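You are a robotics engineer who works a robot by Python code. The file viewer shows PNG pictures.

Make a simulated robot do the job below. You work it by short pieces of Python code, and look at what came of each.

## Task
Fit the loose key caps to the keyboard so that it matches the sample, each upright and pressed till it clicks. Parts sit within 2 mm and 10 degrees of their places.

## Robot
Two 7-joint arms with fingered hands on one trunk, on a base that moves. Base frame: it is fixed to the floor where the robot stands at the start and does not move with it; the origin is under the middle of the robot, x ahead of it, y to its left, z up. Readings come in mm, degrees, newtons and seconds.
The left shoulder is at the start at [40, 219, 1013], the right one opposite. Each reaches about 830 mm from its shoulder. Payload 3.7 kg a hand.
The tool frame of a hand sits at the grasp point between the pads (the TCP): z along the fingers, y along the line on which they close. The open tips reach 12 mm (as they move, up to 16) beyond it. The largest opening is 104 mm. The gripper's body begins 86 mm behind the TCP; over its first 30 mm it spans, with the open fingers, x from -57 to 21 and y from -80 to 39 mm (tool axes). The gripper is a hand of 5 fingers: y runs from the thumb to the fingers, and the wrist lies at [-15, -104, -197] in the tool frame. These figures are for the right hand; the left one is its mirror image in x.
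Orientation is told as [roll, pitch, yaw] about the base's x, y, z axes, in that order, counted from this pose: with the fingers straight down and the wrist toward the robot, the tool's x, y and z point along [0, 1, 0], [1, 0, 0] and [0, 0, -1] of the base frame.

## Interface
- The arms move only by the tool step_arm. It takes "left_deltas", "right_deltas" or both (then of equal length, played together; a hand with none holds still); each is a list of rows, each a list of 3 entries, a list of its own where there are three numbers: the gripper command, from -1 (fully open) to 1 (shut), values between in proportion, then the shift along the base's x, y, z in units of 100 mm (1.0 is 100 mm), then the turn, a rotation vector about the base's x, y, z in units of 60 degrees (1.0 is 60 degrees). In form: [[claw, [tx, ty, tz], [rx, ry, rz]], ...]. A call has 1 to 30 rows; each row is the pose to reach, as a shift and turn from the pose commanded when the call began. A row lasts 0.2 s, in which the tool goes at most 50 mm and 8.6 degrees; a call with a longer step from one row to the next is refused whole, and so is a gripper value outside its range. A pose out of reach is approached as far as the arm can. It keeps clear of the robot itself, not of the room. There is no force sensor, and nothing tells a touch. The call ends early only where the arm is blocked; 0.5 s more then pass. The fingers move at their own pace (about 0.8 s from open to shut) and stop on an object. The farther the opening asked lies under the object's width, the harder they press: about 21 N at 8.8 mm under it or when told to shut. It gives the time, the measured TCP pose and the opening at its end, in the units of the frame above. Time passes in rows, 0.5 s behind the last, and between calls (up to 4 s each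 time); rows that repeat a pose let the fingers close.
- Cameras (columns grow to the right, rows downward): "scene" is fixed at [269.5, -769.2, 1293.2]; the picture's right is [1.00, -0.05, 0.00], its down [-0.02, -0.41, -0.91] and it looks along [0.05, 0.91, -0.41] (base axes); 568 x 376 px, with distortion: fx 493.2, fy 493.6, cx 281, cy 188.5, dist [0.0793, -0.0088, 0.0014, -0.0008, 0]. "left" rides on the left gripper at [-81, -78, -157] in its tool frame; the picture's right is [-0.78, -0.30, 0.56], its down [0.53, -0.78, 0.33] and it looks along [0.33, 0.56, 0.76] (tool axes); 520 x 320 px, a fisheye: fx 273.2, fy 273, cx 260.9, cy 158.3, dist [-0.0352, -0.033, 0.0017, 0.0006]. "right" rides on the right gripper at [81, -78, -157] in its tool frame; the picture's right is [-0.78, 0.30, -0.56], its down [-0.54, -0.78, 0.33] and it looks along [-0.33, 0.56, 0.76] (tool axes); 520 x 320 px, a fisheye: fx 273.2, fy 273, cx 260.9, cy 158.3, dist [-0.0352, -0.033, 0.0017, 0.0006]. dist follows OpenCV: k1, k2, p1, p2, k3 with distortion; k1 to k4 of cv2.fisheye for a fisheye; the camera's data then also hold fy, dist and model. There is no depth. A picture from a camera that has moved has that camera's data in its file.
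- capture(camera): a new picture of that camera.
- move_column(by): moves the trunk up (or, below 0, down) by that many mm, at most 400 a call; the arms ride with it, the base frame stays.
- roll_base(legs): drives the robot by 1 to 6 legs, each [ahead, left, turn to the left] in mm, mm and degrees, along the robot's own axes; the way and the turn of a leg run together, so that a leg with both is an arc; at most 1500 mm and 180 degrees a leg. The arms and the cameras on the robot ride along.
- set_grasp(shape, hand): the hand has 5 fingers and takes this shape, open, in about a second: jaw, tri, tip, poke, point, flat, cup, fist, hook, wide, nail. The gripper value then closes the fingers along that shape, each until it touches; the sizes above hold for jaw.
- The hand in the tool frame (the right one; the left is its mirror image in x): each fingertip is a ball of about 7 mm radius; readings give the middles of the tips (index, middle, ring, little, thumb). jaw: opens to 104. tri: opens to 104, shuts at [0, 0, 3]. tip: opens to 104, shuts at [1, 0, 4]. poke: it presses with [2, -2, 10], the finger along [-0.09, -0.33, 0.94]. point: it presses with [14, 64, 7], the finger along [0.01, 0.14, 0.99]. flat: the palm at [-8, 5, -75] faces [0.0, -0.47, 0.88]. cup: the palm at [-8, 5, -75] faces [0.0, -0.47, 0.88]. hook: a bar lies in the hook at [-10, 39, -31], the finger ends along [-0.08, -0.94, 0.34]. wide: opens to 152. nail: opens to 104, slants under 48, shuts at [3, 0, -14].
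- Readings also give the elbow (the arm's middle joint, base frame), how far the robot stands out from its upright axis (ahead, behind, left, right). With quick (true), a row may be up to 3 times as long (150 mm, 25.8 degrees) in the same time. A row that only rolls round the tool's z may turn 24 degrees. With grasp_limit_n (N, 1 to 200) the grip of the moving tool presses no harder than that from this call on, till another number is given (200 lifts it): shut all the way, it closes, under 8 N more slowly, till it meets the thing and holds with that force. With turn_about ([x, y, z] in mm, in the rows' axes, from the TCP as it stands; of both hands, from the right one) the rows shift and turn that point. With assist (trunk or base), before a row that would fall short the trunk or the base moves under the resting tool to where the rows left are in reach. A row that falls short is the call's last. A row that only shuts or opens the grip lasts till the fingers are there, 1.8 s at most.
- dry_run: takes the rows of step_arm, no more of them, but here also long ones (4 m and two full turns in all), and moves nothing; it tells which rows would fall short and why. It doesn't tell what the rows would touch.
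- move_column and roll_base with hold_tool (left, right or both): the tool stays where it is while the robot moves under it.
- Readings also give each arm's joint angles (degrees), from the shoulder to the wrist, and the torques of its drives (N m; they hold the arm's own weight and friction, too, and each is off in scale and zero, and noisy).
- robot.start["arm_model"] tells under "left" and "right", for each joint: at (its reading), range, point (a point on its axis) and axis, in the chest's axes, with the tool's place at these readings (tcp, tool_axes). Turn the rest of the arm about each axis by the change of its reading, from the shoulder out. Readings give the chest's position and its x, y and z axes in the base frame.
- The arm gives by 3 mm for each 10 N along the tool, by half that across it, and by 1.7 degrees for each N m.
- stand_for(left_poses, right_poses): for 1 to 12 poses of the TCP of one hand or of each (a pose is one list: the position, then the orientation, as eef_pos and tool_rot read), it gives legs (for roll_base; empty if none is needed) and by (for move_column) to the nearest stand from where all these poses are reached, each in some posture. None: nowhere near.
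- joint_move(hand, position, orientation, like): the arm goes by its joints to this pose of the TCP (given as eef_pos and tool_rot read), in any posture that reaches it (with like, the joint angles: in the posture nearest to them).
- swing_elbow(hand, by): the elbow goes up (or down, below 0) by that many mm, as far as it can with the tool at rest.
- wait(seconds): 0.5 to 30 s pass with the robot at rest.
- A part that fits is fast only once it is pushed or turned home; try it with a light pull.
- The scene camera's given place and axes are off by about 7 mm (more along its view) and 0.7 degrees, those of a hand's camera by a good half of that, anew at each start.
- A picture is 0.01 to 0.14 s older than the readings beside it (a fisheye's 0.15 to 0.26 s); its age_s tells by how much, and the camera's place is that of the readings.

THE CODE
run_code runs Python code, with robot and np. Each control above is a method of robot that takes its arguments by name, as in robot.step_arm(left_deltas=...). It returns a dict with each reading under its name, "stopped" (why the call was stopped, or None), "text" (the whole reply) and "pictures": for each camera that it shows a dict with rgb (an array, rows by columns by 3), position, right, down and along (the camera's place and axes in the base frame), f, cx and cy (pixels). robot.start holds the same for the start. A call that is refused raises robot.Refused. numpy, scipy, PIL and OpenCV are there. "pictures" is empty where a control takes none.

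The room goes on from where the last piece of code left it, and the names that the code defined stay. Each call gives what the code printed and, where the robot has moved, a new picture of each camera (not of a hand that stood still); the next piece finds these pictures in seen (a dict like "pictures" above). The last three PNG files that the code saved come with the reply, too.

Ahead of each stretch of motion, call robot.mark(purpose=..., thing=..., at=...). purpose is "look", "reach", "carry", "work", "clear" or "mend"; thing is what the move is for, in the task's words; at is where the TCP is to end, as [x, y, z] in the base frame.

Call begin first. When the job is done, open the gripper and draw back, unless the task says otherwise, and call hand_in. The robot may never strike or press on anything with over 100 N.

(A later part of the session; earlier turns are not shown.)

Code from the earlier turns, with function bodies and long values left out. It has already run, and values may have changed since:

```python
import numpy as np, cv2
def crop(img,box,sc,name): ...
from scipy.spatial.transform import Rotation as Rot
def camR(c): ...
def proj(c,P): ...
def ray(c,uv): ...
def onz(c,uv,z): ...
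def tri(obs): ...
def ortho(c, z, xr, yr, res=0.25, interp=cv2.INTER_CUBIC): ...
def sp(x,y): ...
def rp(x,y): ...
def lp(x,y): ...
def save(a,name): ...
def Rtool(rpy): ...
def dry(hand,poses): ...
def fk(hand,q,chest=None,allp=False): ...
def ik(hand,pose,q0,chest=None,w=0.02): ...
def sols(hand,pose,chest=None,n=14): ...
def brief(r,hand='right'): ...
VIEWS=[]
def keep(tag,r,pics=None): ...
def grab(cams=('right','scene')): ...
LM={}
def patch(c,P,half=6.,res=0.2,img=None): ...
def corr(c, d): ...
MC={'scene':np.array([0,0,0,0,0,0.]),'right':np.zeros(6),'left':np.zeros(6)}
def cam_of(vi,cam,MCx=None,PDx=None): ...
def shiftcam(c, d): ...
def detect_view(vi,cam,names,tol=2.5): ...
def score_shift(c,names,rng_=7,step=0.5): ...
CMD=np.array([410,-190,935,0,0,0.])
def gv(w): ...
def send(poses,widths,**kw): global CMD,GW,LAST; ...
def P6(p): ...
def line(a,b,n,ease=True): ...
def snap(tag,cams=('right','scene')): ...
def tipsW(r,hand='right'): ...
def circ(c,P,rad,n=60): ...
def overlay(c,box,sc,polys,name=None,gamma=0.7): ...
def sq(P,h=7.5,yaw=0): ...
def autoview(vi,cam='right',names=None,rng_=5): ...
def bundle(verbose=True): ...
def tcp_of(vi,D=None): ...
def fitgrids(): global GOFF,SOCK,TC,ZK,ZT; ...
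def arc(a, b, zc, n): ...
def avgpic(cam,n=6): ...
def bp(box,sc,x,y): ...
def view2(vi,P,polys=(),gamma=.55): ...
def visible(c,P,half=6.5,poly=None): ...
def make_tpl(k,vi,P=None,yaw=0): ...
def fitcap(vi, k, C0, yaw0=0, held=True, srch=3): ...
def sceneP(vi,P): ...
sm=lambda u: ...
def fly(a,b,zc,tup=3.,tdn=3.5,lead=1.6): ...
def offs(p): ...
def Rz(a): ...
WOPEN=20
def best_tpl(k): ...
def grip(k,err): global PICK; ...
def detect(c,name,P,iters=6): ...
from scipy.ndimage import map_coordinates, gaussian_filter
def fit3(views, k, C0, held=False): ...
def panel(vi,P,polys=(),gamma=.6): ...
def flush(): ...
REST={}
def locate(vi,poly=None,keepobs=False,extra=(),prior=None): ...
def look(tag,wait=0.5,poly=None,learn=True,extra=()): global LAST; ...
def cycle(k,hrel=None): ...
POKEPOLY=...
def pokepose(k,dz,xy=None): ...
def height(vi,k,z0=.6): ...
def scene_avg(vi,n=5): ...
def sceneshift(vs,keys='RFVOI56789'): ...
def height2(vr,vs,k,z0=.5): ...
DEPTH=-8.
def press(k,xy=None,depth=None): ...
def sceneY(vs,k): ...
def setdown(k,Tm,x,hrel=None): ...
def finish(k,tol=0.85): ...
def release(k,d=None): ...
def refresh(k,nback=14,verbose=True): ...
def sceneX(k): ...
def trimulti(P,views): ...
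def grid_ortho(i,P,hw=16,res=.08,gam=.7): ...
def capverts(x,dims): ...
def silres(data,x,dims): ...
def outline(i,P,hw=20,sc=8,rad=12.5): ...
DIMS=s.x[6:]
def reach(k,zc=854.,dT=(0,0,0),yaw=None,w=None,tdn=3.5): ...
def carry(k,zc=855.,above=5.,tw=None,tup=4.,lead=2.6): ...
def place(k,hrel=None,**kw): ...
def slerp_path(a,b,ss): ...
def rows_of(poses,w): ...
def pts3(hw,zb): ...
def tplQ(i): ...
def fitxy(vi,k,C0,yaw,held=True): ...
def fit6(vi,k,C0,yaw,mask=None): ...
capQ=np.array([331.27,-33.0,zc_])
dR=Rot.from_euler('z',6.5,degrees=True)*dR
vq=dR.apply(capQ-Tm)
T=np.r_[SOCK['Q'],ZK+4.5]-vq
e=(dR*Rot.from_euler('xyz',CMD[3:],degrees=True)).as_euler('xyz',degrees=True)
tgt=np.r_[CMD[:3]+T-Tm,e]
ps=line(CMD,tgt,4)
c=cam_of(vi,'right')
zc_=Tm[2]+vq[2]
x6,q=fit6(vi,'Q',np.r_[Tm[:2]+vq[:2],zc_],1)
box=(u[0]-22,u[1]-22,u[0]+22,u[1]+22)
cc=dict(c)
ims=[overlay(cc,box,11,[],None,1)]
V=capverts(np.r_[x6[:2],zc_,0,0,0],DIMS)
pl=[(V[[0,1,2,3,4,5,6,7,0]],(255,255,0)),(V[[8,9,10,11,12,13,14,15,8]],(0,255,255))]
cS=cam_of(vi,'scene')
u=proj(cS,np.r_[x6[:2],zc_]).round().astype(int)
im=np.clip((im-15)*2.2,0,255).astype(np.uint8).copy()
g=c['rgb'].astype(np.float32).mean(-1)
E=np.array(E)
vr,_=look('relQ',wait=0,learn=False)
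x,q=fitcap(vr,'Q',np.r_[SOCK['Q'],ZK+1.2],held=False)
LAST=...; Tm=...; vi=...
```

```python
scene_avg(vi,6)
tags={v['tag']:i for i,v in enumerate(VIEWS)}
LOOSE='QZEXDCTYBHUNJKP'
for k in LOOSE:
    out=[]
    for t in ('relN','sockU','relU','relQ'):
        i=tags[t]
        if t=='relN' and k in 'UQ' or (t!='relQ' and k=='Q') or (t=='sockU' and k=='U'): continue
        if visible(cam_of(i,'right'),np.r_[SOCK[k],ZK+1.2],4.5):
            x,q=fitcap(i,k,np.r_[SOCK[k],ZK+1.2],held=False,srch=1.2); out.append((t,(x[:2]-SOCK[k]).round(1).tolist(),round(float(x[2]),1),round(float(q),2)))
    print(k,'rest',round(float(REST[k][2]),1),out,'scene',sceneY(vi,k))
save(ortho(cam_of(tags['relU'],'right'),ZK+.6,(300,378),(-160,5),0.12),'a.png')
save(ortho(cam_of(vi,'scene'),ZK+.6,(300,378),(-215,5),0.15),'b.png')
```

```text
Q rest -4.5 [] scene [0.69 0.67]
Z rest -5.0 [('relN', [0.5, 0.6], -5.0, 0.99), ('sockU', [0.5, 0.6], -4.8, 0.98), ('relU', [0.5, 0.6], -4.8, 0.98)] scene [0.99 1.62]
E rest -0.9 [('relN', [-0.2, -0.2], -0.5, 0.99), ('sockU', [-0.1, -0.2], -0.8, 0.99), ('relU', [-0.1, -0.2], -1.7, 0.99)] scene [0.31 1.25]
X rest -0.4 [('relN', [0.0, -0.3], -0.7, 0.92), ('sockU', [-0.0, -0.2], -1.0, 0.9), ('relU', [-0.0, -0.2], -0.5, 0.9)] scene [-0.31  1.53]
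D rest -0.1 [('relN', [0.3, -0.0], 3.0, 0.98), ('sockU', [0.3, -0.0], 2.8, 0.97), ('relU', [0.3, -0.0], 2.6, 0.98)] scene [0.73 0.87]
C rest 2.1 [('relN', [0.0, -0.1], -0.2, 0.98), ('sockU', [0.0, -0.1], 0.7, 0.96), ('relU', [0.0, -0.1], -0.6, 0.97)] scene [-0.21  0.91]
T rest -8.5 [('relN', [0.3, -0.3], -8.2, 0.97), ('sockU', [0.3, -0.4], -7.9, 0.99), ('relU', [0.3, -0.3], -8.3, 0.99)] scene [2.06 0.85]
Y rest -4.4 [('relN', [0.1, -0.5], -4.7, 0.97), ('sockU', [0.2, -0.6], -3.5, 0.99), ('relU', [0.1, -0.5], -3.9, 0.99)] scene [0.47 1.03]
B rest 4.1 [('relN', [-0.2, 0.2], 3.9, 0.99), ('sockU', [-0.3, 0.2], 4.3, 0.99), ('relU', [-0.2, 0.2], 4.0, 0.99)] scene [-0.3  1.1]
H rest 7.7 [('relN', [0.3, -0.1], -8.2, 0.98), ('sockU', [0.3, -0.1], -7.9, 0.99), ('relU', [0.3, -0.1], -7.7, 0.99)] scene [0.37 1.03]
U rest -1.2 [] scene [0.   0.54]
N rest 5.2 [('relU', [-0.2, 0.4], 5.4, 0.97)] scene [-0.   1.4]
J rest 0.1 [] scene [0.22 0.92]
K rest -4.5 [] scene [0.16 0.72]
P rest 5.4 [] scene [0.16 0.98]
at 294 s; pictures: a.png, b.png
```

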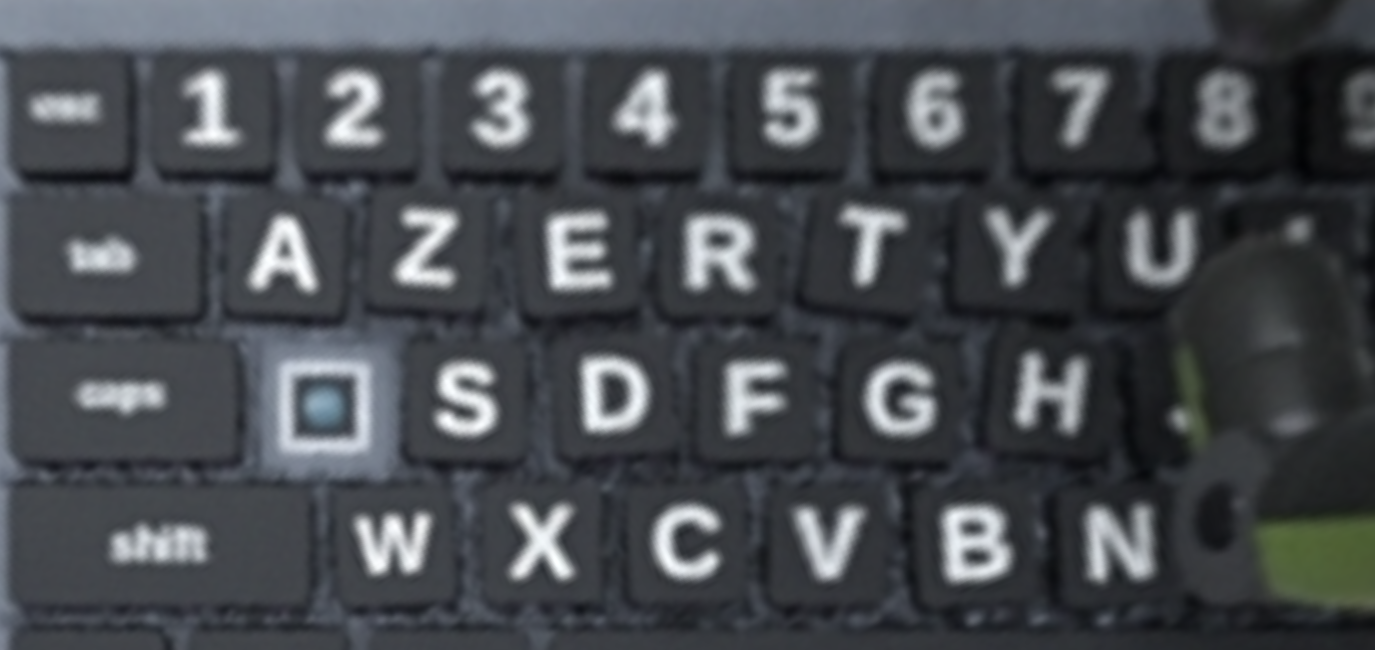

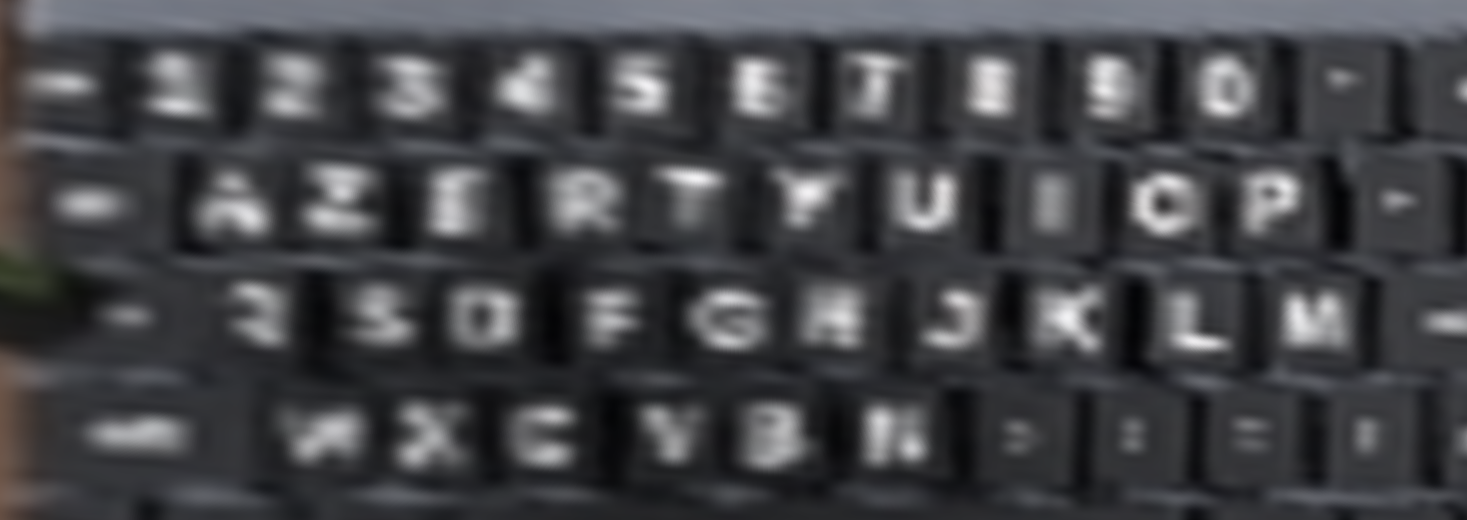

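```python
def edgeyaw(vi,k,z=1.2,xy=None,sides='LN'):
    c=cam_of(vi,'right'); g=c['rgb'].astype(np.float32).mean(-1); C=np.r_[SOCK[k] if xy is None else xy,ZK+z]; out={}
    t=np.arange(-5,5.1,.25); s_=np.arange(5.6,8.6,.15); Tt,Ss=np.meshgrid(t,s_)
    for sd in sides:
        sc=[]; ang=np.arange(-16,16.1,.5)
        for a in ang:
            U={'L':np.stack([Tt,Ss,0*Tt],-1),'N':np.stack([-Ss,Tt,0*Tt],-1)}[sd]
            uv=proj(c,C+U@Rz(a).T); p=map_coordinates(g,[uv[...,1],uv[...,0]],order=3).mean(1); d=np.diff(p)
            sc.append((np.clip(d,0,None)**2).sum() if sd=='L' else (np.clip(-d,0,None)**2).sum())
        out[sd]=float(ang[np.argmax(sc)])
    return out
for k in 'AZERTYSDFGHWXCVB': print(k,[edgeyaw(tags[t],k,1.2 if k in LOOSE else 0) for t in ('relN','sockU','relU')])
print('Q',edgeyaw(tags['relQ'],'Q',sides='L'),edgeyaw(vi,'Q'))
im=ortho(cam_of(vi,'right'),ZK+1.2,(305,360),(-55,-5),0.07); save((255*(im/255.)**.65).astype(np.uint8),'a.png')
```

```text
A [{'L': -0.5, 'N': -2.0}, {'L': -2.0, 'N': -2.5}, {'L': -1.0, 'N': -2.5}]
Z [{'L': -2.0, 'N': -4.5}, {'L': -0.5, 'N': -4.0}, {'L': -3.5, 'N': -4.0}]
E [{'L': 2.0, 'N': 3.0}, {'L': 5.5, 'N': 3.0}, {'L': 11.0, 'N': 4.0}]
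R [{'L': -3.5, 'N': 0.5}, {'L': 2.0, 'N': 0.5}, {'L': -10.5, 'N': 0.0}]
T [{'L': -10.5, 'N': -8.0}, {'L': -8.5, 'N': -8.5}, {'L': -8.5, 'N': -8.0}]
Y [{'L': -9.0, 'N': -4.5}, {'L': -3.0, 'N': -3.5}, {'L': -2.5, 'N': -5.5}]
S [{'L': 1.0, 'N': -1.0}, {'L': 0.5, 'N': -0.5}, {'L': -0.5, 'N': -1.5}]
D [{'L': 3.0, 'N': 4.5}, {'L': 4.5, 'N': 4.0}, {'L': 6.5, 'N': 4.5}]
F [{'L': -4.0, 'N': 1.5}, {'L': -3.5, 'N': 1.5}, {'L': -1.0, 'N': 2.0}]
G [{'L': -2.5, 'N': -3.0}, {'L': -7.0, 'N': -2.0}, {'L': -4.0, 'N': -3.0}]
H [{'L': -8.5, 'N': -7.0}, {'L': -5.5, 'N': -5.0}, {'L': -6.5, 'N': -5.5}]
W [{'L': 1.5, 'N': 3.5}, {'L': 2.0, 'N': 2.5}, {'L': 2.5, 'N': 3.5}]
X [{'L': 2.0, 'N': 0.0}, {'L': -0.5, 'N': 2.0}, {'L': 0.5, 'N': 0.0}]
C [{'L': -2.0, 'N': 1.5}, {'L': 0.0, 'N': 2.0}, {'L': 2.0, 'N': 1.0}]
V [{'L': -6.5, 'N': -1.0}, {'L': 0.5, 'N': -1.5}, {'L': -3.0, 'N': 1.0}]
B [{'L': 3.5, 'N': 4.5}, {'L': 5.0, 'N': 5.0}, {'L': 5.0, 'N': 5.0}]
Q {'L': 4.5} {'L': 3.5, 'N': 3.5}
at 294 s; pictures: a.png
```

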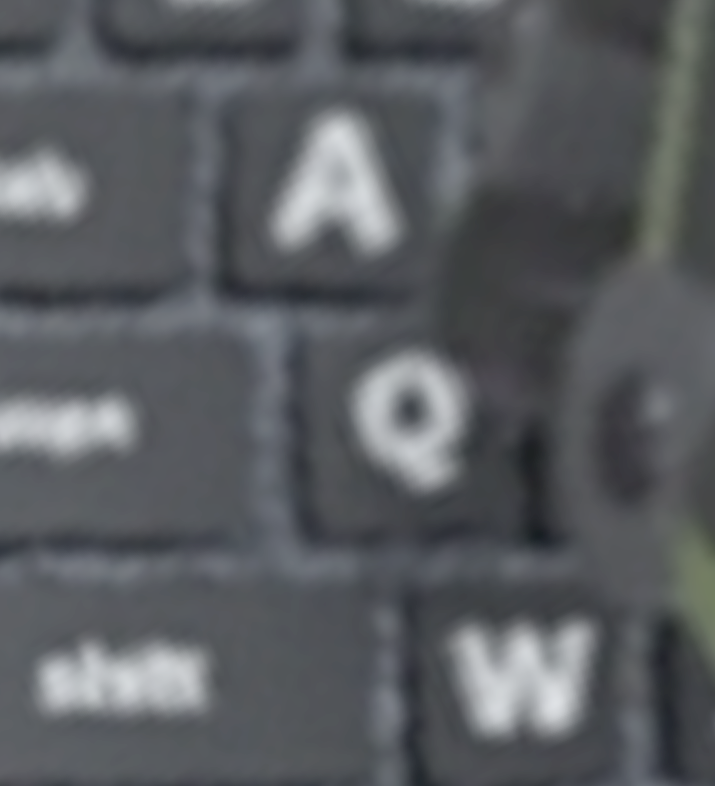

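```python
for k in 'QZEDXCBN':
    r=press(k); print(k,r['time_s'],r['stopped'])
    if r['stopped']: break
robot.mark(purpose='reach',thing='key cap P',at=[float(v) for v in pokepose('P',0)[:3]])
h=pokepose('P',15,REST['P'][:2]); send(line(CMD,h,4),[0]*4)
vi,Tm=look('overP2',poly=POKEPOLY); VIEWS[vi]['pics']['right']=avgpic('right',5)
for k in 'QZEDXCBNTYHUJKP':
    x,q=fitcap(vi,k,np.r_[SOCK[k],ZK+(0 if k in 'QZEDXCBN' else 1.2)],held=False,srch=1.2); print(k,(x[:2]-SOCK[k]).round(2),x[2].round(1),round(q,2),edgeyaw(vi,k,0 if k in 'QZEDXCBN' else 1.2))
im=ortho(cam_of(vi,'right'),ZK,(300,378),(-205,5),0.14); save((255*(im/255.)**.75).astype(np.uint8),'a.png')
```

```text
Q 296.3 None
Z 299.2 None
E 302.1 None
D 305.0 None
X 308.0 None
C 310.9 None
B 313.8 None
N 316.8 None
overP2 t 318.5 tcp [ 344.4 -187.9  869.6] off [0.79 0.57 0.44] n 23 rms 0.05 w 0.1
Q [0.6  0.35] -2.4 0.99 {'L': 0.0, 'N': -1.0}
Z [0.23 0.37] -1.3 0.99 {'L': 1.0, 'N': -1.0}
E [0.07 0.01] -2.7 0.99 {'L': -0.5, 'N': 3.0}
D [0.62 0.13] 0.0 0.98 {'L': 0.5, 'N': -0.5}
X [-0.05  0.06] -0.7 0.92 {'L': -2.0, 'N': 0.0}
C [0.02 0.12] 0.3 0.98 {'L': 1.5, 'N': 2.0}
B [-0.14  0.01] 1.0 1.0 {'L': 4.0, 'N': 1.5}
N [ 0.45 -0.45] 3.3 0.98 {'L': 11.0, 'N': 1.5}
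T [ 0.3 -0.3] -6.3 0.99 {'L': -2.0, 'N': -6.5}
Y [ 0.18 -0.37] -3.4 0.99 {'L': -8.0, 'N': -4.5}
H [ 0.29 -0.12] -6.4 0.99 {'L': -9.5, 'N': -6.5}
U [ 0.09 -0.16] -0.8 0.99 {'L': 7.0, 'N': 0.5}
J [-0.18 -0.01] -0.5 0.99 {'L': 3.0, 'N': 1.0}
K [ 0.   -0.12] -3.5 0.99 {'L': -5.5, 'N': -4.0}
P [-0.19  0.49] 11.2 0.87 {'L': 4.0, 'N': -16.0}
at 319 s; pictures: scene, right, a.png
```

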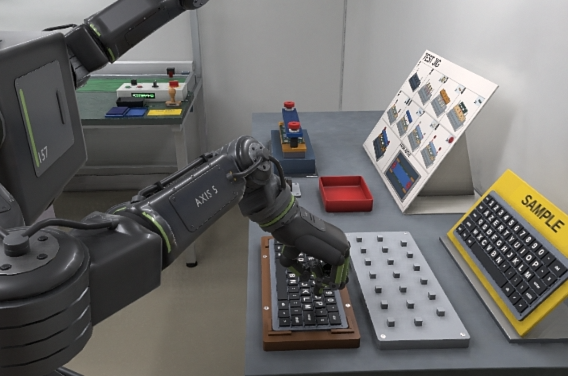

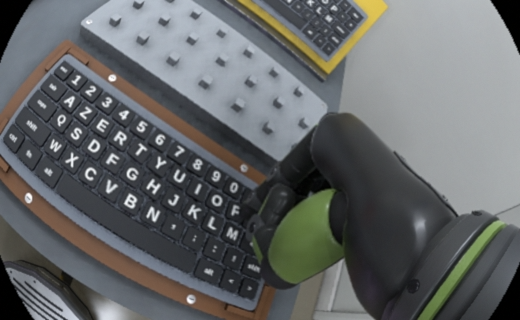

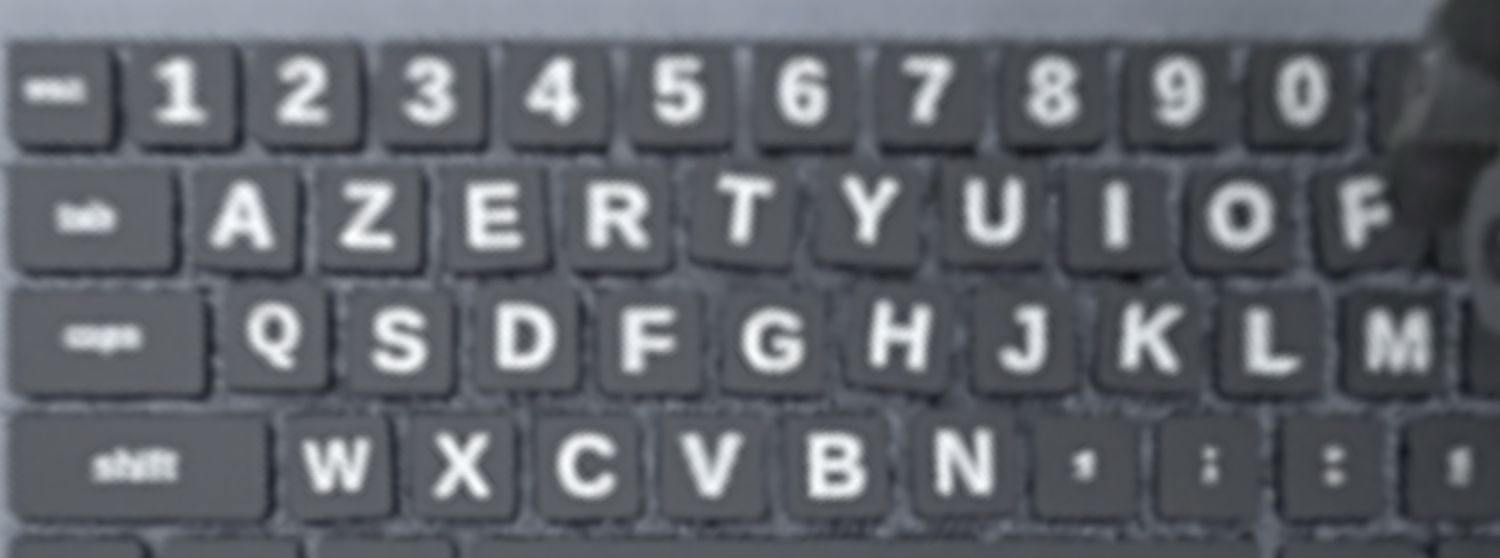

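```python
tags={v['tag']:i for i,v in enumerate(VIEWS)}; print('P edges',edgeyaw(tags['relP'],'P'))
NAILP=np.array([5.5,2.0])
def press_twist(k,yaw0,xy=None):
    xy=REST[k][:2] if xy is None else xy
    h=pokepose(k,7,xy); piv=h[:2]+NAILP
    def at(z,yw): return np.r_[piv-Rz(yw)[:2,:2]@NAILP,h[2]-7+z,0,0,yw]
    robot.mark(purpose='work',thing='key cap '+k,at=[float(v) for v in pokepose(k,0,xy)[:3]])
    a=at(7,yaw0); d=np.linalg.norm((a-CMD)[:2])
    ps=line(CMD,a,max(2,int(np.ceil(d/24))))
    ps+=[at(3,yaw0),at(0,yaw0),at(-.7,yaw0),at(-.7,yaw0*.5),at(-.7,0),at(-1,0),at(-5,0)]+[at(DEPTH,0)]*5+[at(0,0),at(7,0)]
    return send(ps,[0]*len(ps))
REST['H']=np.r_[SOCK['H']+[.3,-.1],-7]
for k,yw in (('P',5.5),('K',0),('J',0),('U',0),('H',-7),('Y',0),('T',-8)):
    r=press_twist(k,yw) if yw else press(k); print(k,r['time_s'],r['stopped'])
    if r['stopped']: break
robot.mark(purpose='clear',thing='keyboard',at=[400,-195,905])
tgt=np.array([400,-195,905,0,0,0.]); ps=line(CMD,tgt,6)
for i,p in enumerate(ps): p[2]=CMD[2]+(905-CMD[2])*sm((i+1)/4.5)
send(ps,[0]*6)
vi,Tm=look('check1',poly=POKEPOLY); VIEWS[vi]['pics']['right']=avgpic('right',6); scene_avg(vi,8)
ALL='AZERTYUIOPQSDFGHJKLMWXCVBN'
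for k in ALL:
    try: print(k,height2(vi,vi,k,0),edgeyaw(vi,k,0,sides='N'),sceneY(vi,k) if k in GOFF else '')
    except Exception as ex: print(k,'err',ex)
im=ortho(cam_of(vi,'right'),ZK,(300,378),(-215,5),0.15); save((255*(im/255.)**.75).astype(np.uint8),'a.png')
overlay(cam_of(vi,'scene'),(265,235,345,325),12,[],'b.png',.6);
```

```text
P edges {'L': 6.0, 'N': 0.5}
P 322.3 None
K 325.2 None
J 328.1 None
U 331.0 None
H 334.7 None
Y 337.6 None
T 341.2 None
check1 t 343.5 tcp [ 400.12 -194.21  904.58] off [ 0.12  0.79 -0.42] n 19 rms 0.05 w 0.1
A ([-0.06, -0.03, -0.12], -2.9, 0.971, 0.2) {'N': 0.0} [-0.27 -0.14]
Z ([0.17, 0.25, 0.1], -1.6, 0.995, 0.1) {'N': 2.0} [0.1  0.25]
E ([0.03, 0.1, -0.45], -2.2, 0.984, 0.1) {'N': 1.5} [-0.16 -0.39]
R ([-0.07, -0.05, 0.08], 0.0, 1.0, 0.0) {'N': 1.0} 
T ([0.63, -0.22, 0.32], 2.0, 0.986, 0.6) {'N': 1.5} [1.32 0.21]
Y ([-0.24, -0.18, 0.13], -2.5, 0.99, 0.2) {'N': 3.5} [-0.42 -0.  ]
U ([0.06, -0.35, 0.87], -4.6, 0.99, 0.1) {'N': -11.0} [0.07 0.61]
I ([0.08, -0.01, -0.15], 0.0, 1.0, 0.1) {'N': 8.5} 
O ([-0.2, 0.08, 0.26], 0.0, 1.0, 0.2) {'N': 0.0} 
P ([-0.23, 0.15, -0.02], 2.1, 0.993, 0.2) {'N': -16.0} [-0.41  0.07]
Q ([0.2, 0.13, 0.44], -2.8, 0.97, 0.0) {'N': 7.5} [0.22 0.53]
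S ([0.17, 0.09, -0.16], -0.5, 0.994, 0.1) {'N': 1.5} [ 0.23 -0.11]
D ([0.34, -0.03, 0.72], -1.3, 0.992, 0.1) {'N': 2.5} [0.55 0.69]
F ([-0.03, -0.03, -0.12], 0.0, 1.0, 0.0) {'N': 1.0} 
G ([-0.0, -0.07, -0.2], -4.4, 0.991, 0.1) {'N': -0.5} [ 0.06 -0.25]
H ([-0.11, -0.01, -0.62], -1.0, 0.992, 0.1) {'N': 0.5} [-0.31 -0.62]
J ([-0.39, -0.01, -0.13], 0.7, 0.994, 0.3) {'N': 2.5} [-0.74 -0.13]
K ([0.47, -0.2, 0.8], -3.5, 0.993, 0.1) {'N': 16.0} [0.72 0.65]
L ([-0.46, -0.13, -0.4], 0.0, 1.0, 0.5) {'N': -0.5} 
M ([-0.34, -0.34, -0.07], -0.0, 0.962, 0.2) {'N': 16.0} [-0.53 -0.33]
W ([-0.04, -0.08, -0.27], 1.8, 0.954, 0.0) {'N': 2.5} [-0.07 -0.32]
X ([-0.1, 0.03, 0.06], -0.2, 0.961, 0.0) {'N': 2.0} [-0.13  0.09]
C ([0.02, 0.16, -0.37], 2.1, 0.99, 0.1) {'N': 2.0} [ 0.06 -0.28]
V ([0.01, -0.03, 0.25], 0.0, 1.0, 0.0) {'N': 0.5} 
B ([-0.16, -0.0, -0.16], 1.3, 0.993, 0.0) {'N': 0.5} [-0.16 -0.16]
N ([0.1, -0.3, 1.37], 3.2, 0.98, 0.1) {'N': 1.0} [0.17 1.17]
at 343 s; pictures: scene, right, a.png, b.png
```

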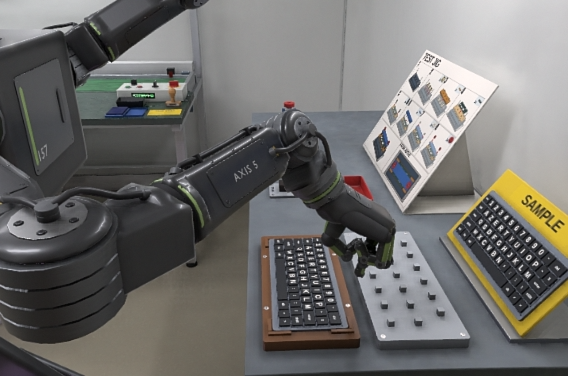

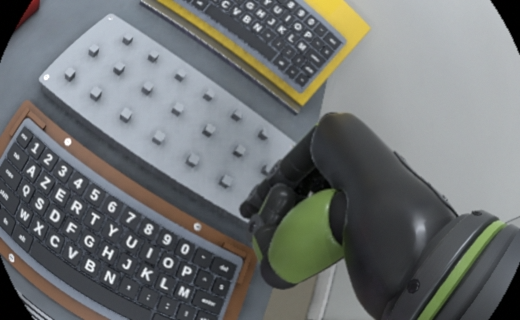

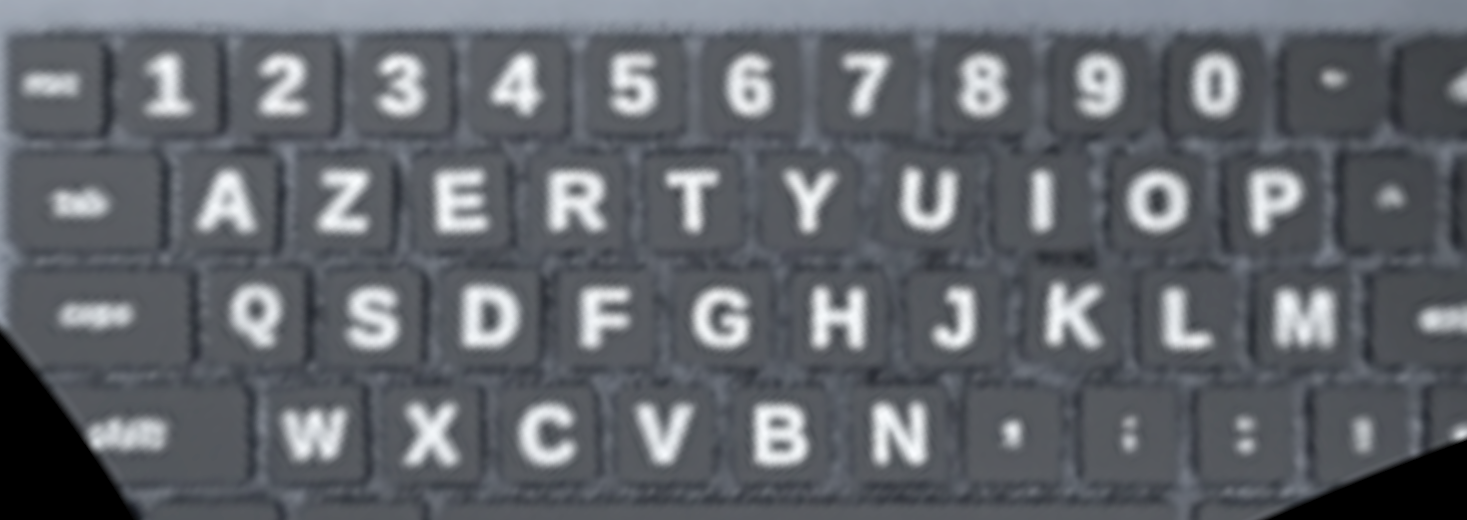

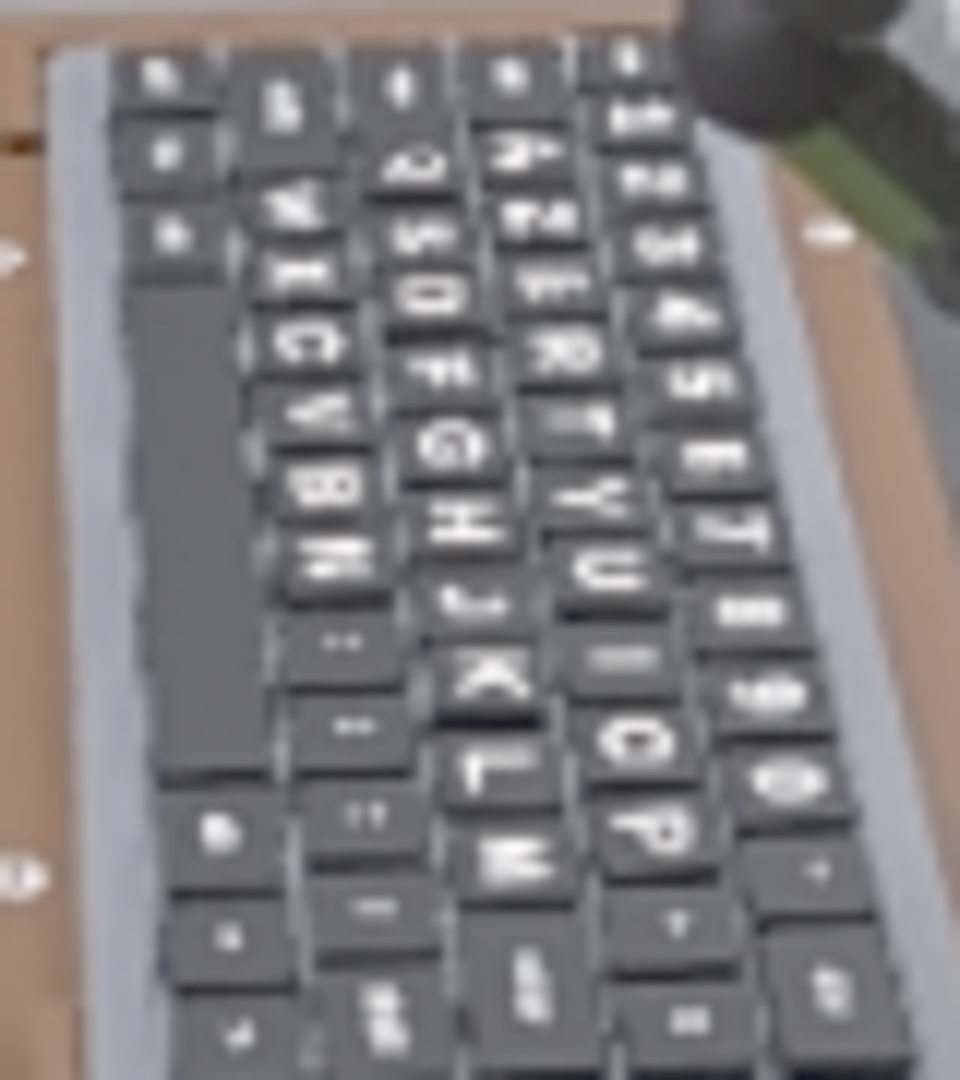

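```python
vC1=vi
k='K'; xy=SOCK[k]+[.3,-.1]
robot.mark(purpose='mend',thing='key cap K',at=[float(v) for v in pokepose(k,0,xy)[:3]])
h=pokepose(k,7,xy); ps=line(CMD,h,5)
ps+=[h+[0,0,z-7,0,0,0] for z in (3,-1,-5,-8,-8)]
send(ps,[0]*len(ps)); ims=[]
def obs(tag,wait):
    vi,Tm=look(tag,wait=wait,poly=POKEPOLY,learn=False); print('   tip',LAST['right_fingertips'][0],'eef',LAST['right_eef_pos'],'tq',LAST['right_joint torques'][:4])
    P=np.r_[SOCK[k],ZK]; cS=cam_of(vi,'scene'); u=proj(cS,P).round().astype(int); cR=cam_of(vi,'right'); v=proj(cR,P).round().astype(int)
    ims.append(np.vstack([overlay(cS,(u[0]-12,u[1]-12,u[0]+12,u[1]+12),15,[(sq(P,7.2),(0,255,255))],None,.5),overlay(cR,(v[0]-20,v[1]-20,v[0]+20,v[1]+20),9,[(sq(P,7.2),(0,255,255))],None,.5)]))
obs('pK0',0); obs('pK1',.5); obs('pK2',1.)
save(np.hstack(ims),'a.png')
```

```text
pK0 t 345.9 tcp [ 328.24 -157.77  853.39] off [1.83 0.54 7.18] n 18 rms 0.05 w 0.1
   tip [3.8, -4.4, 1.9] eef [328.6, -156.8, 852.2] tq [9.09, 0.09, 3.19, 0.83]
pK1 t 346.4 tcp [ 328.84 -157.65  853.48] off [2.42 0.66 7.27] n 18 rms 0.05 w 0.1
   tip [3.2, -3.1, 1.9] eef [328.2, -156.8, 852.5] tq [8.92, 0.47, 3.32, 1.22]
pK2 t 347.4 tcp [ 326.81 -157.36  853.48] off [0.39 0.95 7.27] n 18 rms 0.05 w 0.1
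   tip [3.0, -2.6, 1.6] eef [328.0, -157.7, 853.4] tq [9.42, 0.88, 3.2, 0.48]
at 347 s; pictures: scene, right, a.png
```

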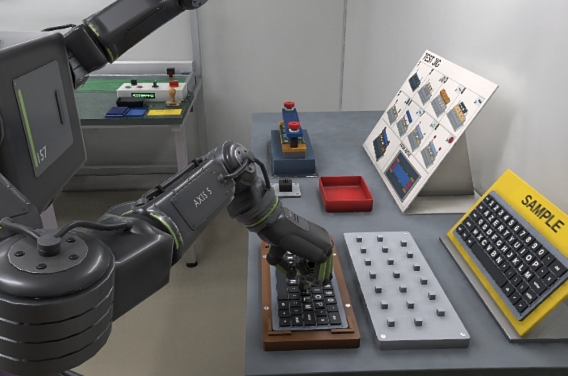

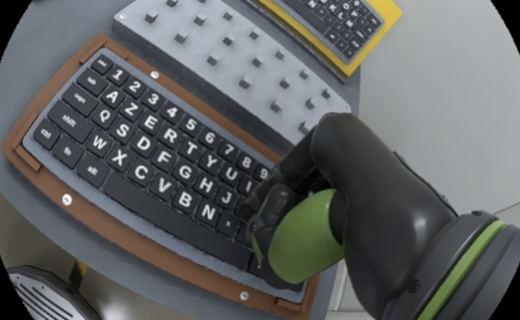

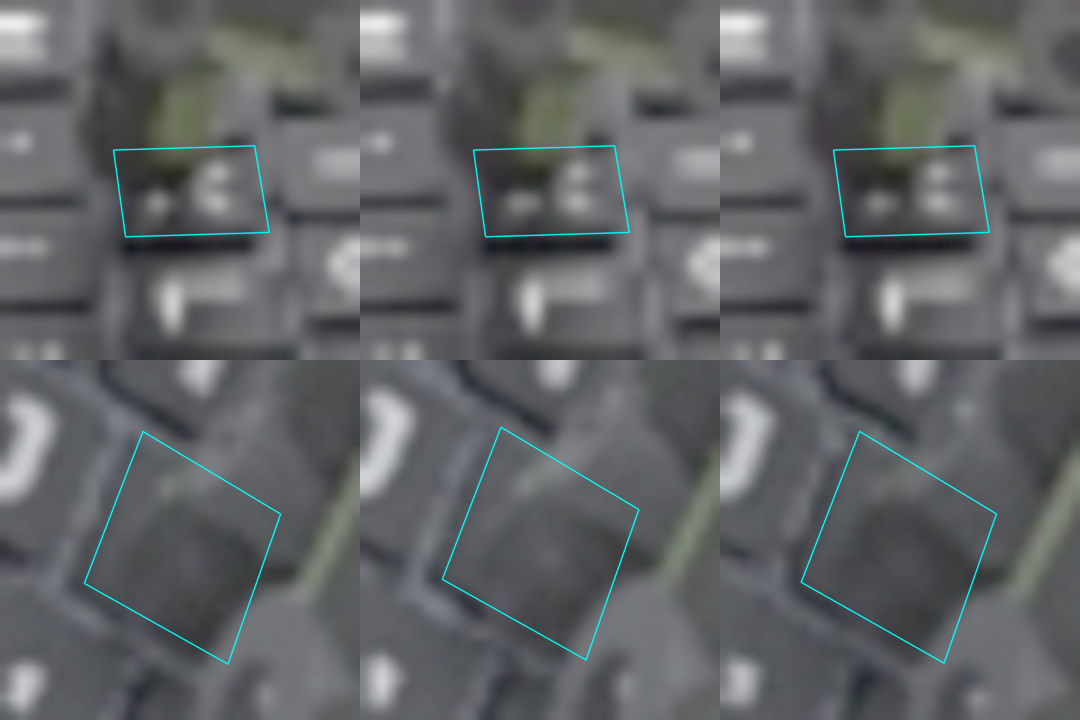

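```python
robot.mark(purpose='mend',thing='key cap U',at=[float(v) for v in pokepose('U',0)[:3]])
a=CMD.copy(); b=pokepose('U',10,SOCK['U']+[1.2,-.3])
send([a+[0,0,7,0,0,0],a+[0,0,15,0,0,0],(a+b)/2*[1,1,0,1,1,1]+[0,0,b[2],0,0,0],b],[0]*4)
vi,Tm=look('afterK',poly=POKEPOLY); scene_avg(vi,6)
print({k:sceneY(vi,k) for k in 'KJNMP'})
a=overlay(cam_of(vC1,'scene'),(275,275,340,315),16,[],None,.6); b=overlay(cam_of(vi,'scene'),(275,275,340,315),16,[],None,.6); save(np.vstack([a,b]),'a.png')
```

```text
afterK t 349.2 tcp [ 344.55 -136.63  865.36] off [-0.32  0.15  1.13] n 16 rms 0.06 w 0.1
{'K': array([-0.29, -0.09]), 'J': array([-1.17,  0.01]), 'N': array([0.1 , 1.18]), 'M': array([-0.36, -0.38]), 'P': array([-0.24, -0.1 ])}
at 349 s; pictures: scene, right, a.png
```

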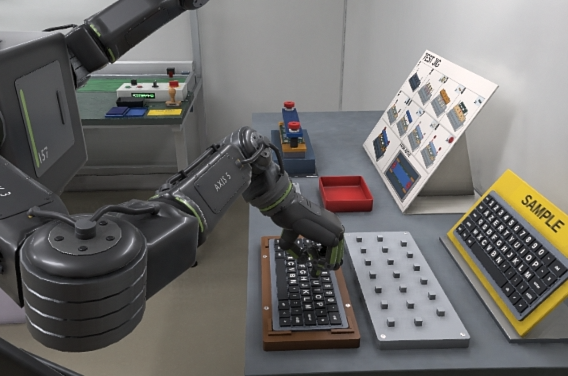

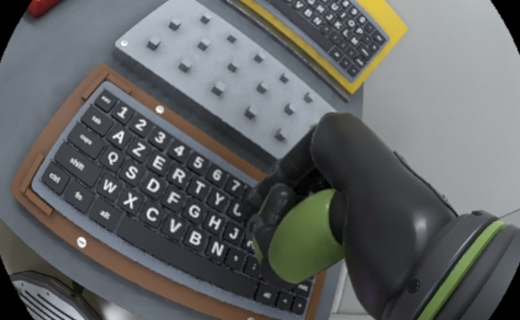

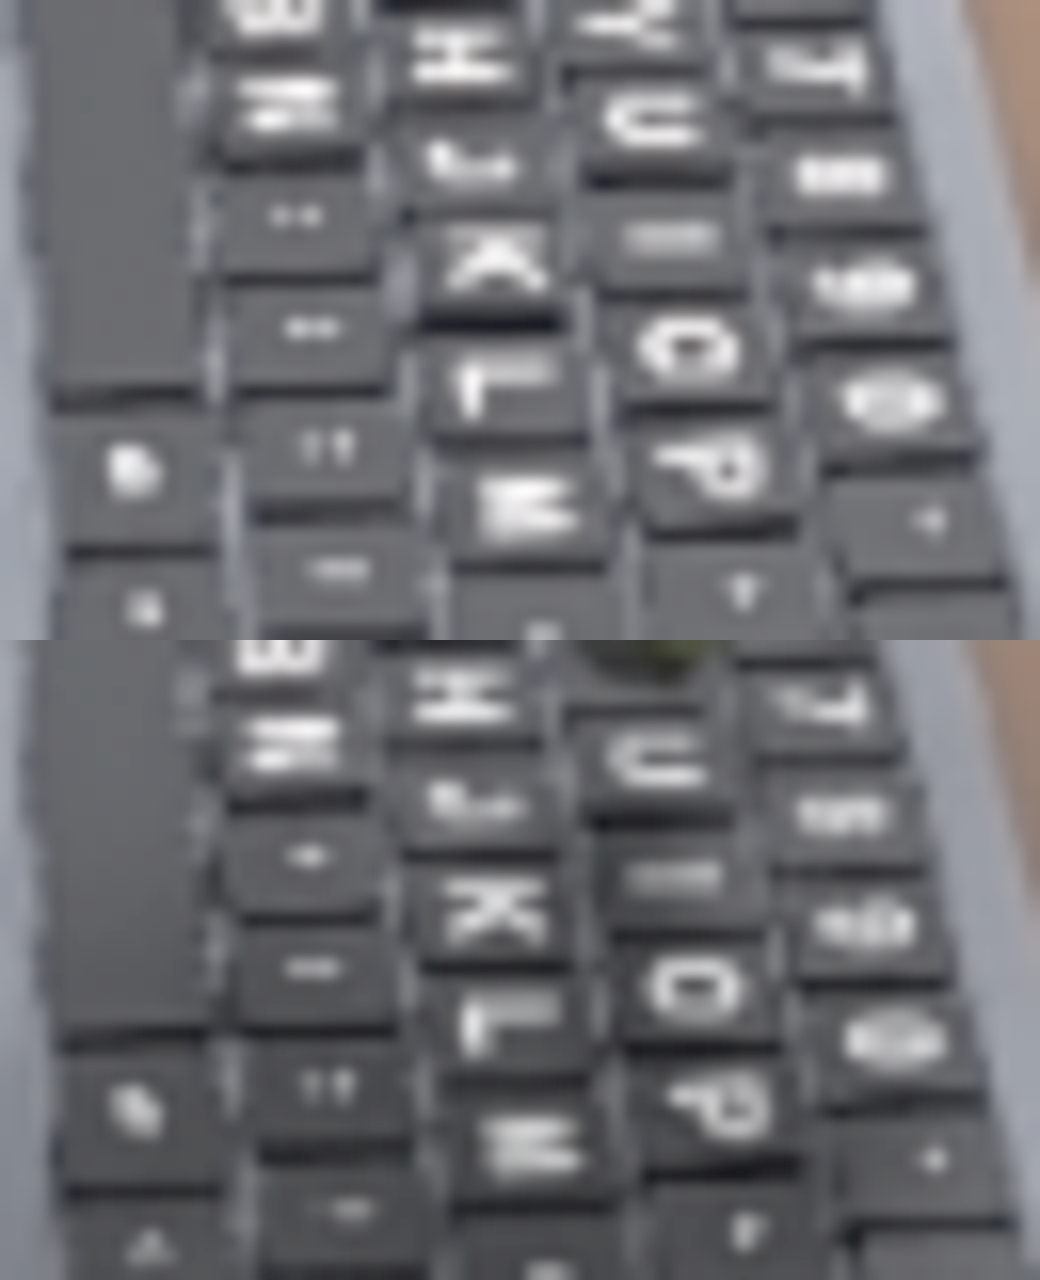

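```python
tags={v['tag']:i for i,v in enumerate(VIEWS)}
def stereo(k,vs,poly=POKEPOLY):
    obs=[]
    for i in vs:
        c=cam_of(i,'right'); P=np.r_[SOCK[k]+GOFF[k],ZK+.3] if k in GOFF else LM['k'+k]
        if not visible(c,P,5.5,poly): continue
        Q=detect(c,'t',P)
        if Q is not None and np.abs(Q-P).max()<2: obs.append((c,proj(c,Q)))
    if len(obs)<2: return None
    P_,res=tri(obs); ref=np.r_[SOCK[k]+GOFF[k],ZK] if k in GOFF else LM['k'+k]
    return (P_-ref).round(2).tolist(),len(obs),float(np.abs(res).max())
vs=[tags[t] for t in ('check1','afterK','pK1','pK2')]
for k in ALL: print(k,stereo(k,vs))
```

```text
A ([0.24, -0.0, -0.02], 4, 0.0)
Z ([0.37, 0.37, -0.29], 4, 0.1)
E ([0.2, 0.05, -0.14], 4, 0.1)
R ([-0.07, -0.02, 0.12], 4, 0.0)
T ([0.11, -0.09, 0.11], 4, 0.1)
Y ([-0.02, -0.2, 0.03], 4, 0.1)
U ([0.2, -0.13, 1.24], 3, 0.1)
I None
O None
P None
Q ([0.22, -0.06, 1.08], 4, 0.1)
S ([0.14, 0.09, -0.1], 4, 0.1)
D ([0.3, -0.11, 1.21], 4, 0.0)
F ([-0.03, -0.02, -0.01], 4, 0.1)
G ([0.02, -0.19, 0.06], 4, 0.1)
H ([0.02, -0.02, -0.14], 4, 0.1)
J ([-0.04, -0.03, -0.21], 4, 0.2)
K None
L None
M None
W ([0.01, -0.16, -0.04], 4, 0.0)
X ([0.01, 0.04, 0.01], 4, 0.1)
C ([-0.03, 0.07, 0.1], 4, 0.1)
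V ([-0.02, -0.0, 0.02], 4, 0.0)
B ([-0.14, -0.04, 0.05], 4, 0.0)
N ([0.16, -0.28, 1.25], 4, 0.1)
at 349 s; pictures: none, as the robot has not moved
```

```python
def press_long(k,hold=10,dx=.8):
    xy=SOCK[k]+[.2+dx,-.15]; h=pokepose(k,7,xy); d=np.linalg.norm((h-CMD)[:2])
    robot.mark(purpose='mend',thing='key cap '+k,at=[float(v) for v in pokepose(k,0,xy)[:3]])
    ps=line(CMD,h,max(2,int(np.ceil(d/24)))) if d>2 else []
    ps+=[h+[0,0,z-7,0,0,0] for z in (3,-1,-5)+(DEPTH,)*hold+(0,7)]
    return send(ps,[0]*len(ps))
for k in 'UNDQ':
    r=press_long(k); print(k,r['time_s'],r['stopped'])
    if r['stopped']: break
robot.mark(purpose='clear',thing='keyboard',at=[340,-215,885])
tgt=np.array([340,-215,885,0,0,0.]); ps=line(CMD,tgt,8)
for i,p in enumerate(ps): p[2]=CMD[2]+(885-CMD[2])*sm((i+1)/4.)
send(ps,[0]*8)
vi,Tm=look('check2',poly=POKEPOLY); VIEWS[vi]['pics']['right']=avgpic('right',6); scene_avg(vi,8)
for k in ALL:
    try: print(k,height2(vi,vi,k,0),sceneY(vi,k) if k in GOFF else '')
    except Exception as ex: print(k,'err',ex)
im=ortho(cam_of(vi,'right'),ZK,(300,378),(-215,5),0.15); save((255*(im/255.)**.75).astype(np.uint8),'a.png')
```

```text
U 352.7 None
N 356.6 None
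D 360.9 None
Q 364.7 None
check2 t 367.6 tcp [ 339.06 -214.51  885.88] off [-0.94  0.49  0.88] n 22 rms 0.04 w 0.1
A None None
Z None None
E ([-0.51, -0.17, -0.1], -2.3, 0.98, 0.7) [-1.11 -0.53]
R None 
T None None
Y None None
U None None
I None 
O None 
P ([0.08, 0.09, -0.22], 1.5, 0.992, 0.0) [ 0.04 -0.15]
Q None None
S ([0.42, 0.29, -0.4], -0.7, 0.993, 0.2) [ 0.5  -0.15]
D ([0.31, 0.28, 0.39], -3.6, 0.991, 0.1) [0.47 0.62]
F ([0.79, 0.08, 0.31], 0.0, 1.0, 1.0) 
G ([1.75, 0.35, -1.35], -6.0, 0.989, 1.5) [ 2.81 -0.6 ]
H None None
J ([-0.3, -0.08, -0.02], 0.3, 0.996, 0.3) [-0.54 -0.17]
K ([0.22, -0.0, -0.34], -1.8, 0.989, 0.2) [ 0.31 -0.29]
L ([-0.27, -0.09, -0.44], 0.0, 1.0, 0.6) 
M ([-0.03, -0.38, -0.17], -0.3, 0.962, 0.1) [-0.01 -0.45]
W None None
X None None
C None None
V None 
B ([-0.54, -0.01, -0.73], 1.3, 0.992, 0.7) [-1.21 -0.92]
N ([0.26, -0.0, -0.32], 3.5, 0.981, 0.2) [ 0.42 -0.26]
at 368 s; pictures: scene, right, a.png
```

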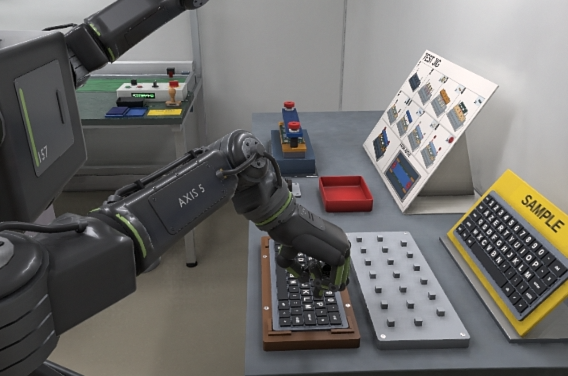

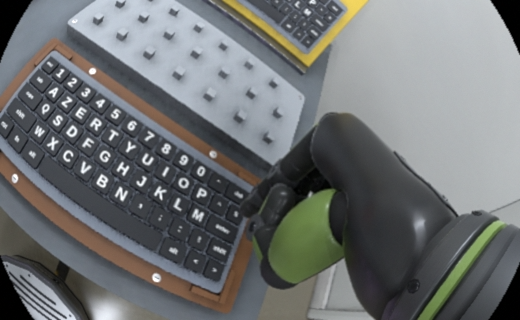

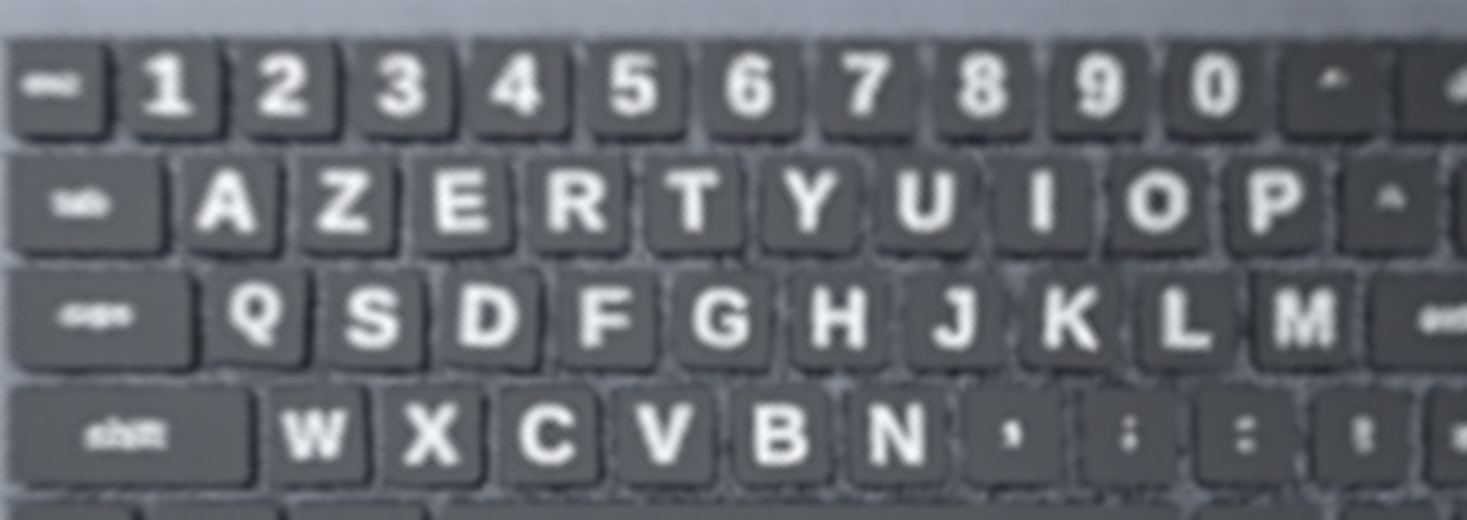

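```python
vC2=vi; c=cam_of(vi,'right')
for k in 'UNDQKSWXE':
    st=stereo(k,vs)
    P=np.r_[SOCK[k]+GOFF[k],ZK]; Q=detect(c,'t',P)
    pred=None if st is None else (onz(c,proj(c,P+st[0]),ZK)-P)[:2].round(2)
    x,q=fitcap(vi,k,np.r_[SOCK[k],ZK],held=False,srch=1.2)
    print(k,'seen',(Q-P)[:2].round(2),'if unchanged',pred,'was',None if st is None else st[0],'yaw',x[2].round(1),edgeyaw(vi,k,0,sides='N'))
cl_=corr(avgpic('left',8),MC['left'])
overlay(cam_of(vi,'scene'),(265,235,345,325),12,[],'b.png',.6);
im=ortho(c,ZK,(303,360),(-95,-10),0.07); save((255*(im/255.)**.65).astype(np.uint8),'a.png')
```

```text
U seen [0.04 0.09] if unchanged [ 0.71 -0.13] was [0.2, -0.13, 1.24] yaw -2.2 {'N': -1.5}
N seen [-0.05 -0.03] if unchanged [ 0.46 -0.25] was [0.16, -0.28, 1.25] yaw 3.5 {'N': 1.5}
D seen [0.39 0.39] if unchanged [0.7  0.29] was [0.3, -0.11, 1.21] yaw -3.6 {'N': -4.0}
Q seen [0.54 0.41] if unchanged [0.58 0.48] was [0.22, -0.06, 1.08] yaw -6.3 {'N': -4.0}
K seen [-0.16 -0.06] if unchanged None was None yaw -1.8 {'N': -4.0}
S seen [0.15 0.08] if unchanged [0.11 0.05] was [0.14, 0.09, -0.1] yaw -0.7 {'N': -1.0}
W seen [ 0.03 -0.13] if unchanged [ 0.   -0.18] was [0.01, -0.16, -0.04] yaw 2.1 {'N': 2.5}
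X seen [-0.02  0.05] if unchanged [0.01 0.04] was [0.01, 0.04, 0.01] yaw -0.1 {'N': 0.5}
E seen [ 0.16 -0.01] if unchanged [0.14 0.  ] was [0.2, 0.05, -0.14] yaw -2.3 {'N': 3.0}
at 368 s; pictures: b.png, a.png
```

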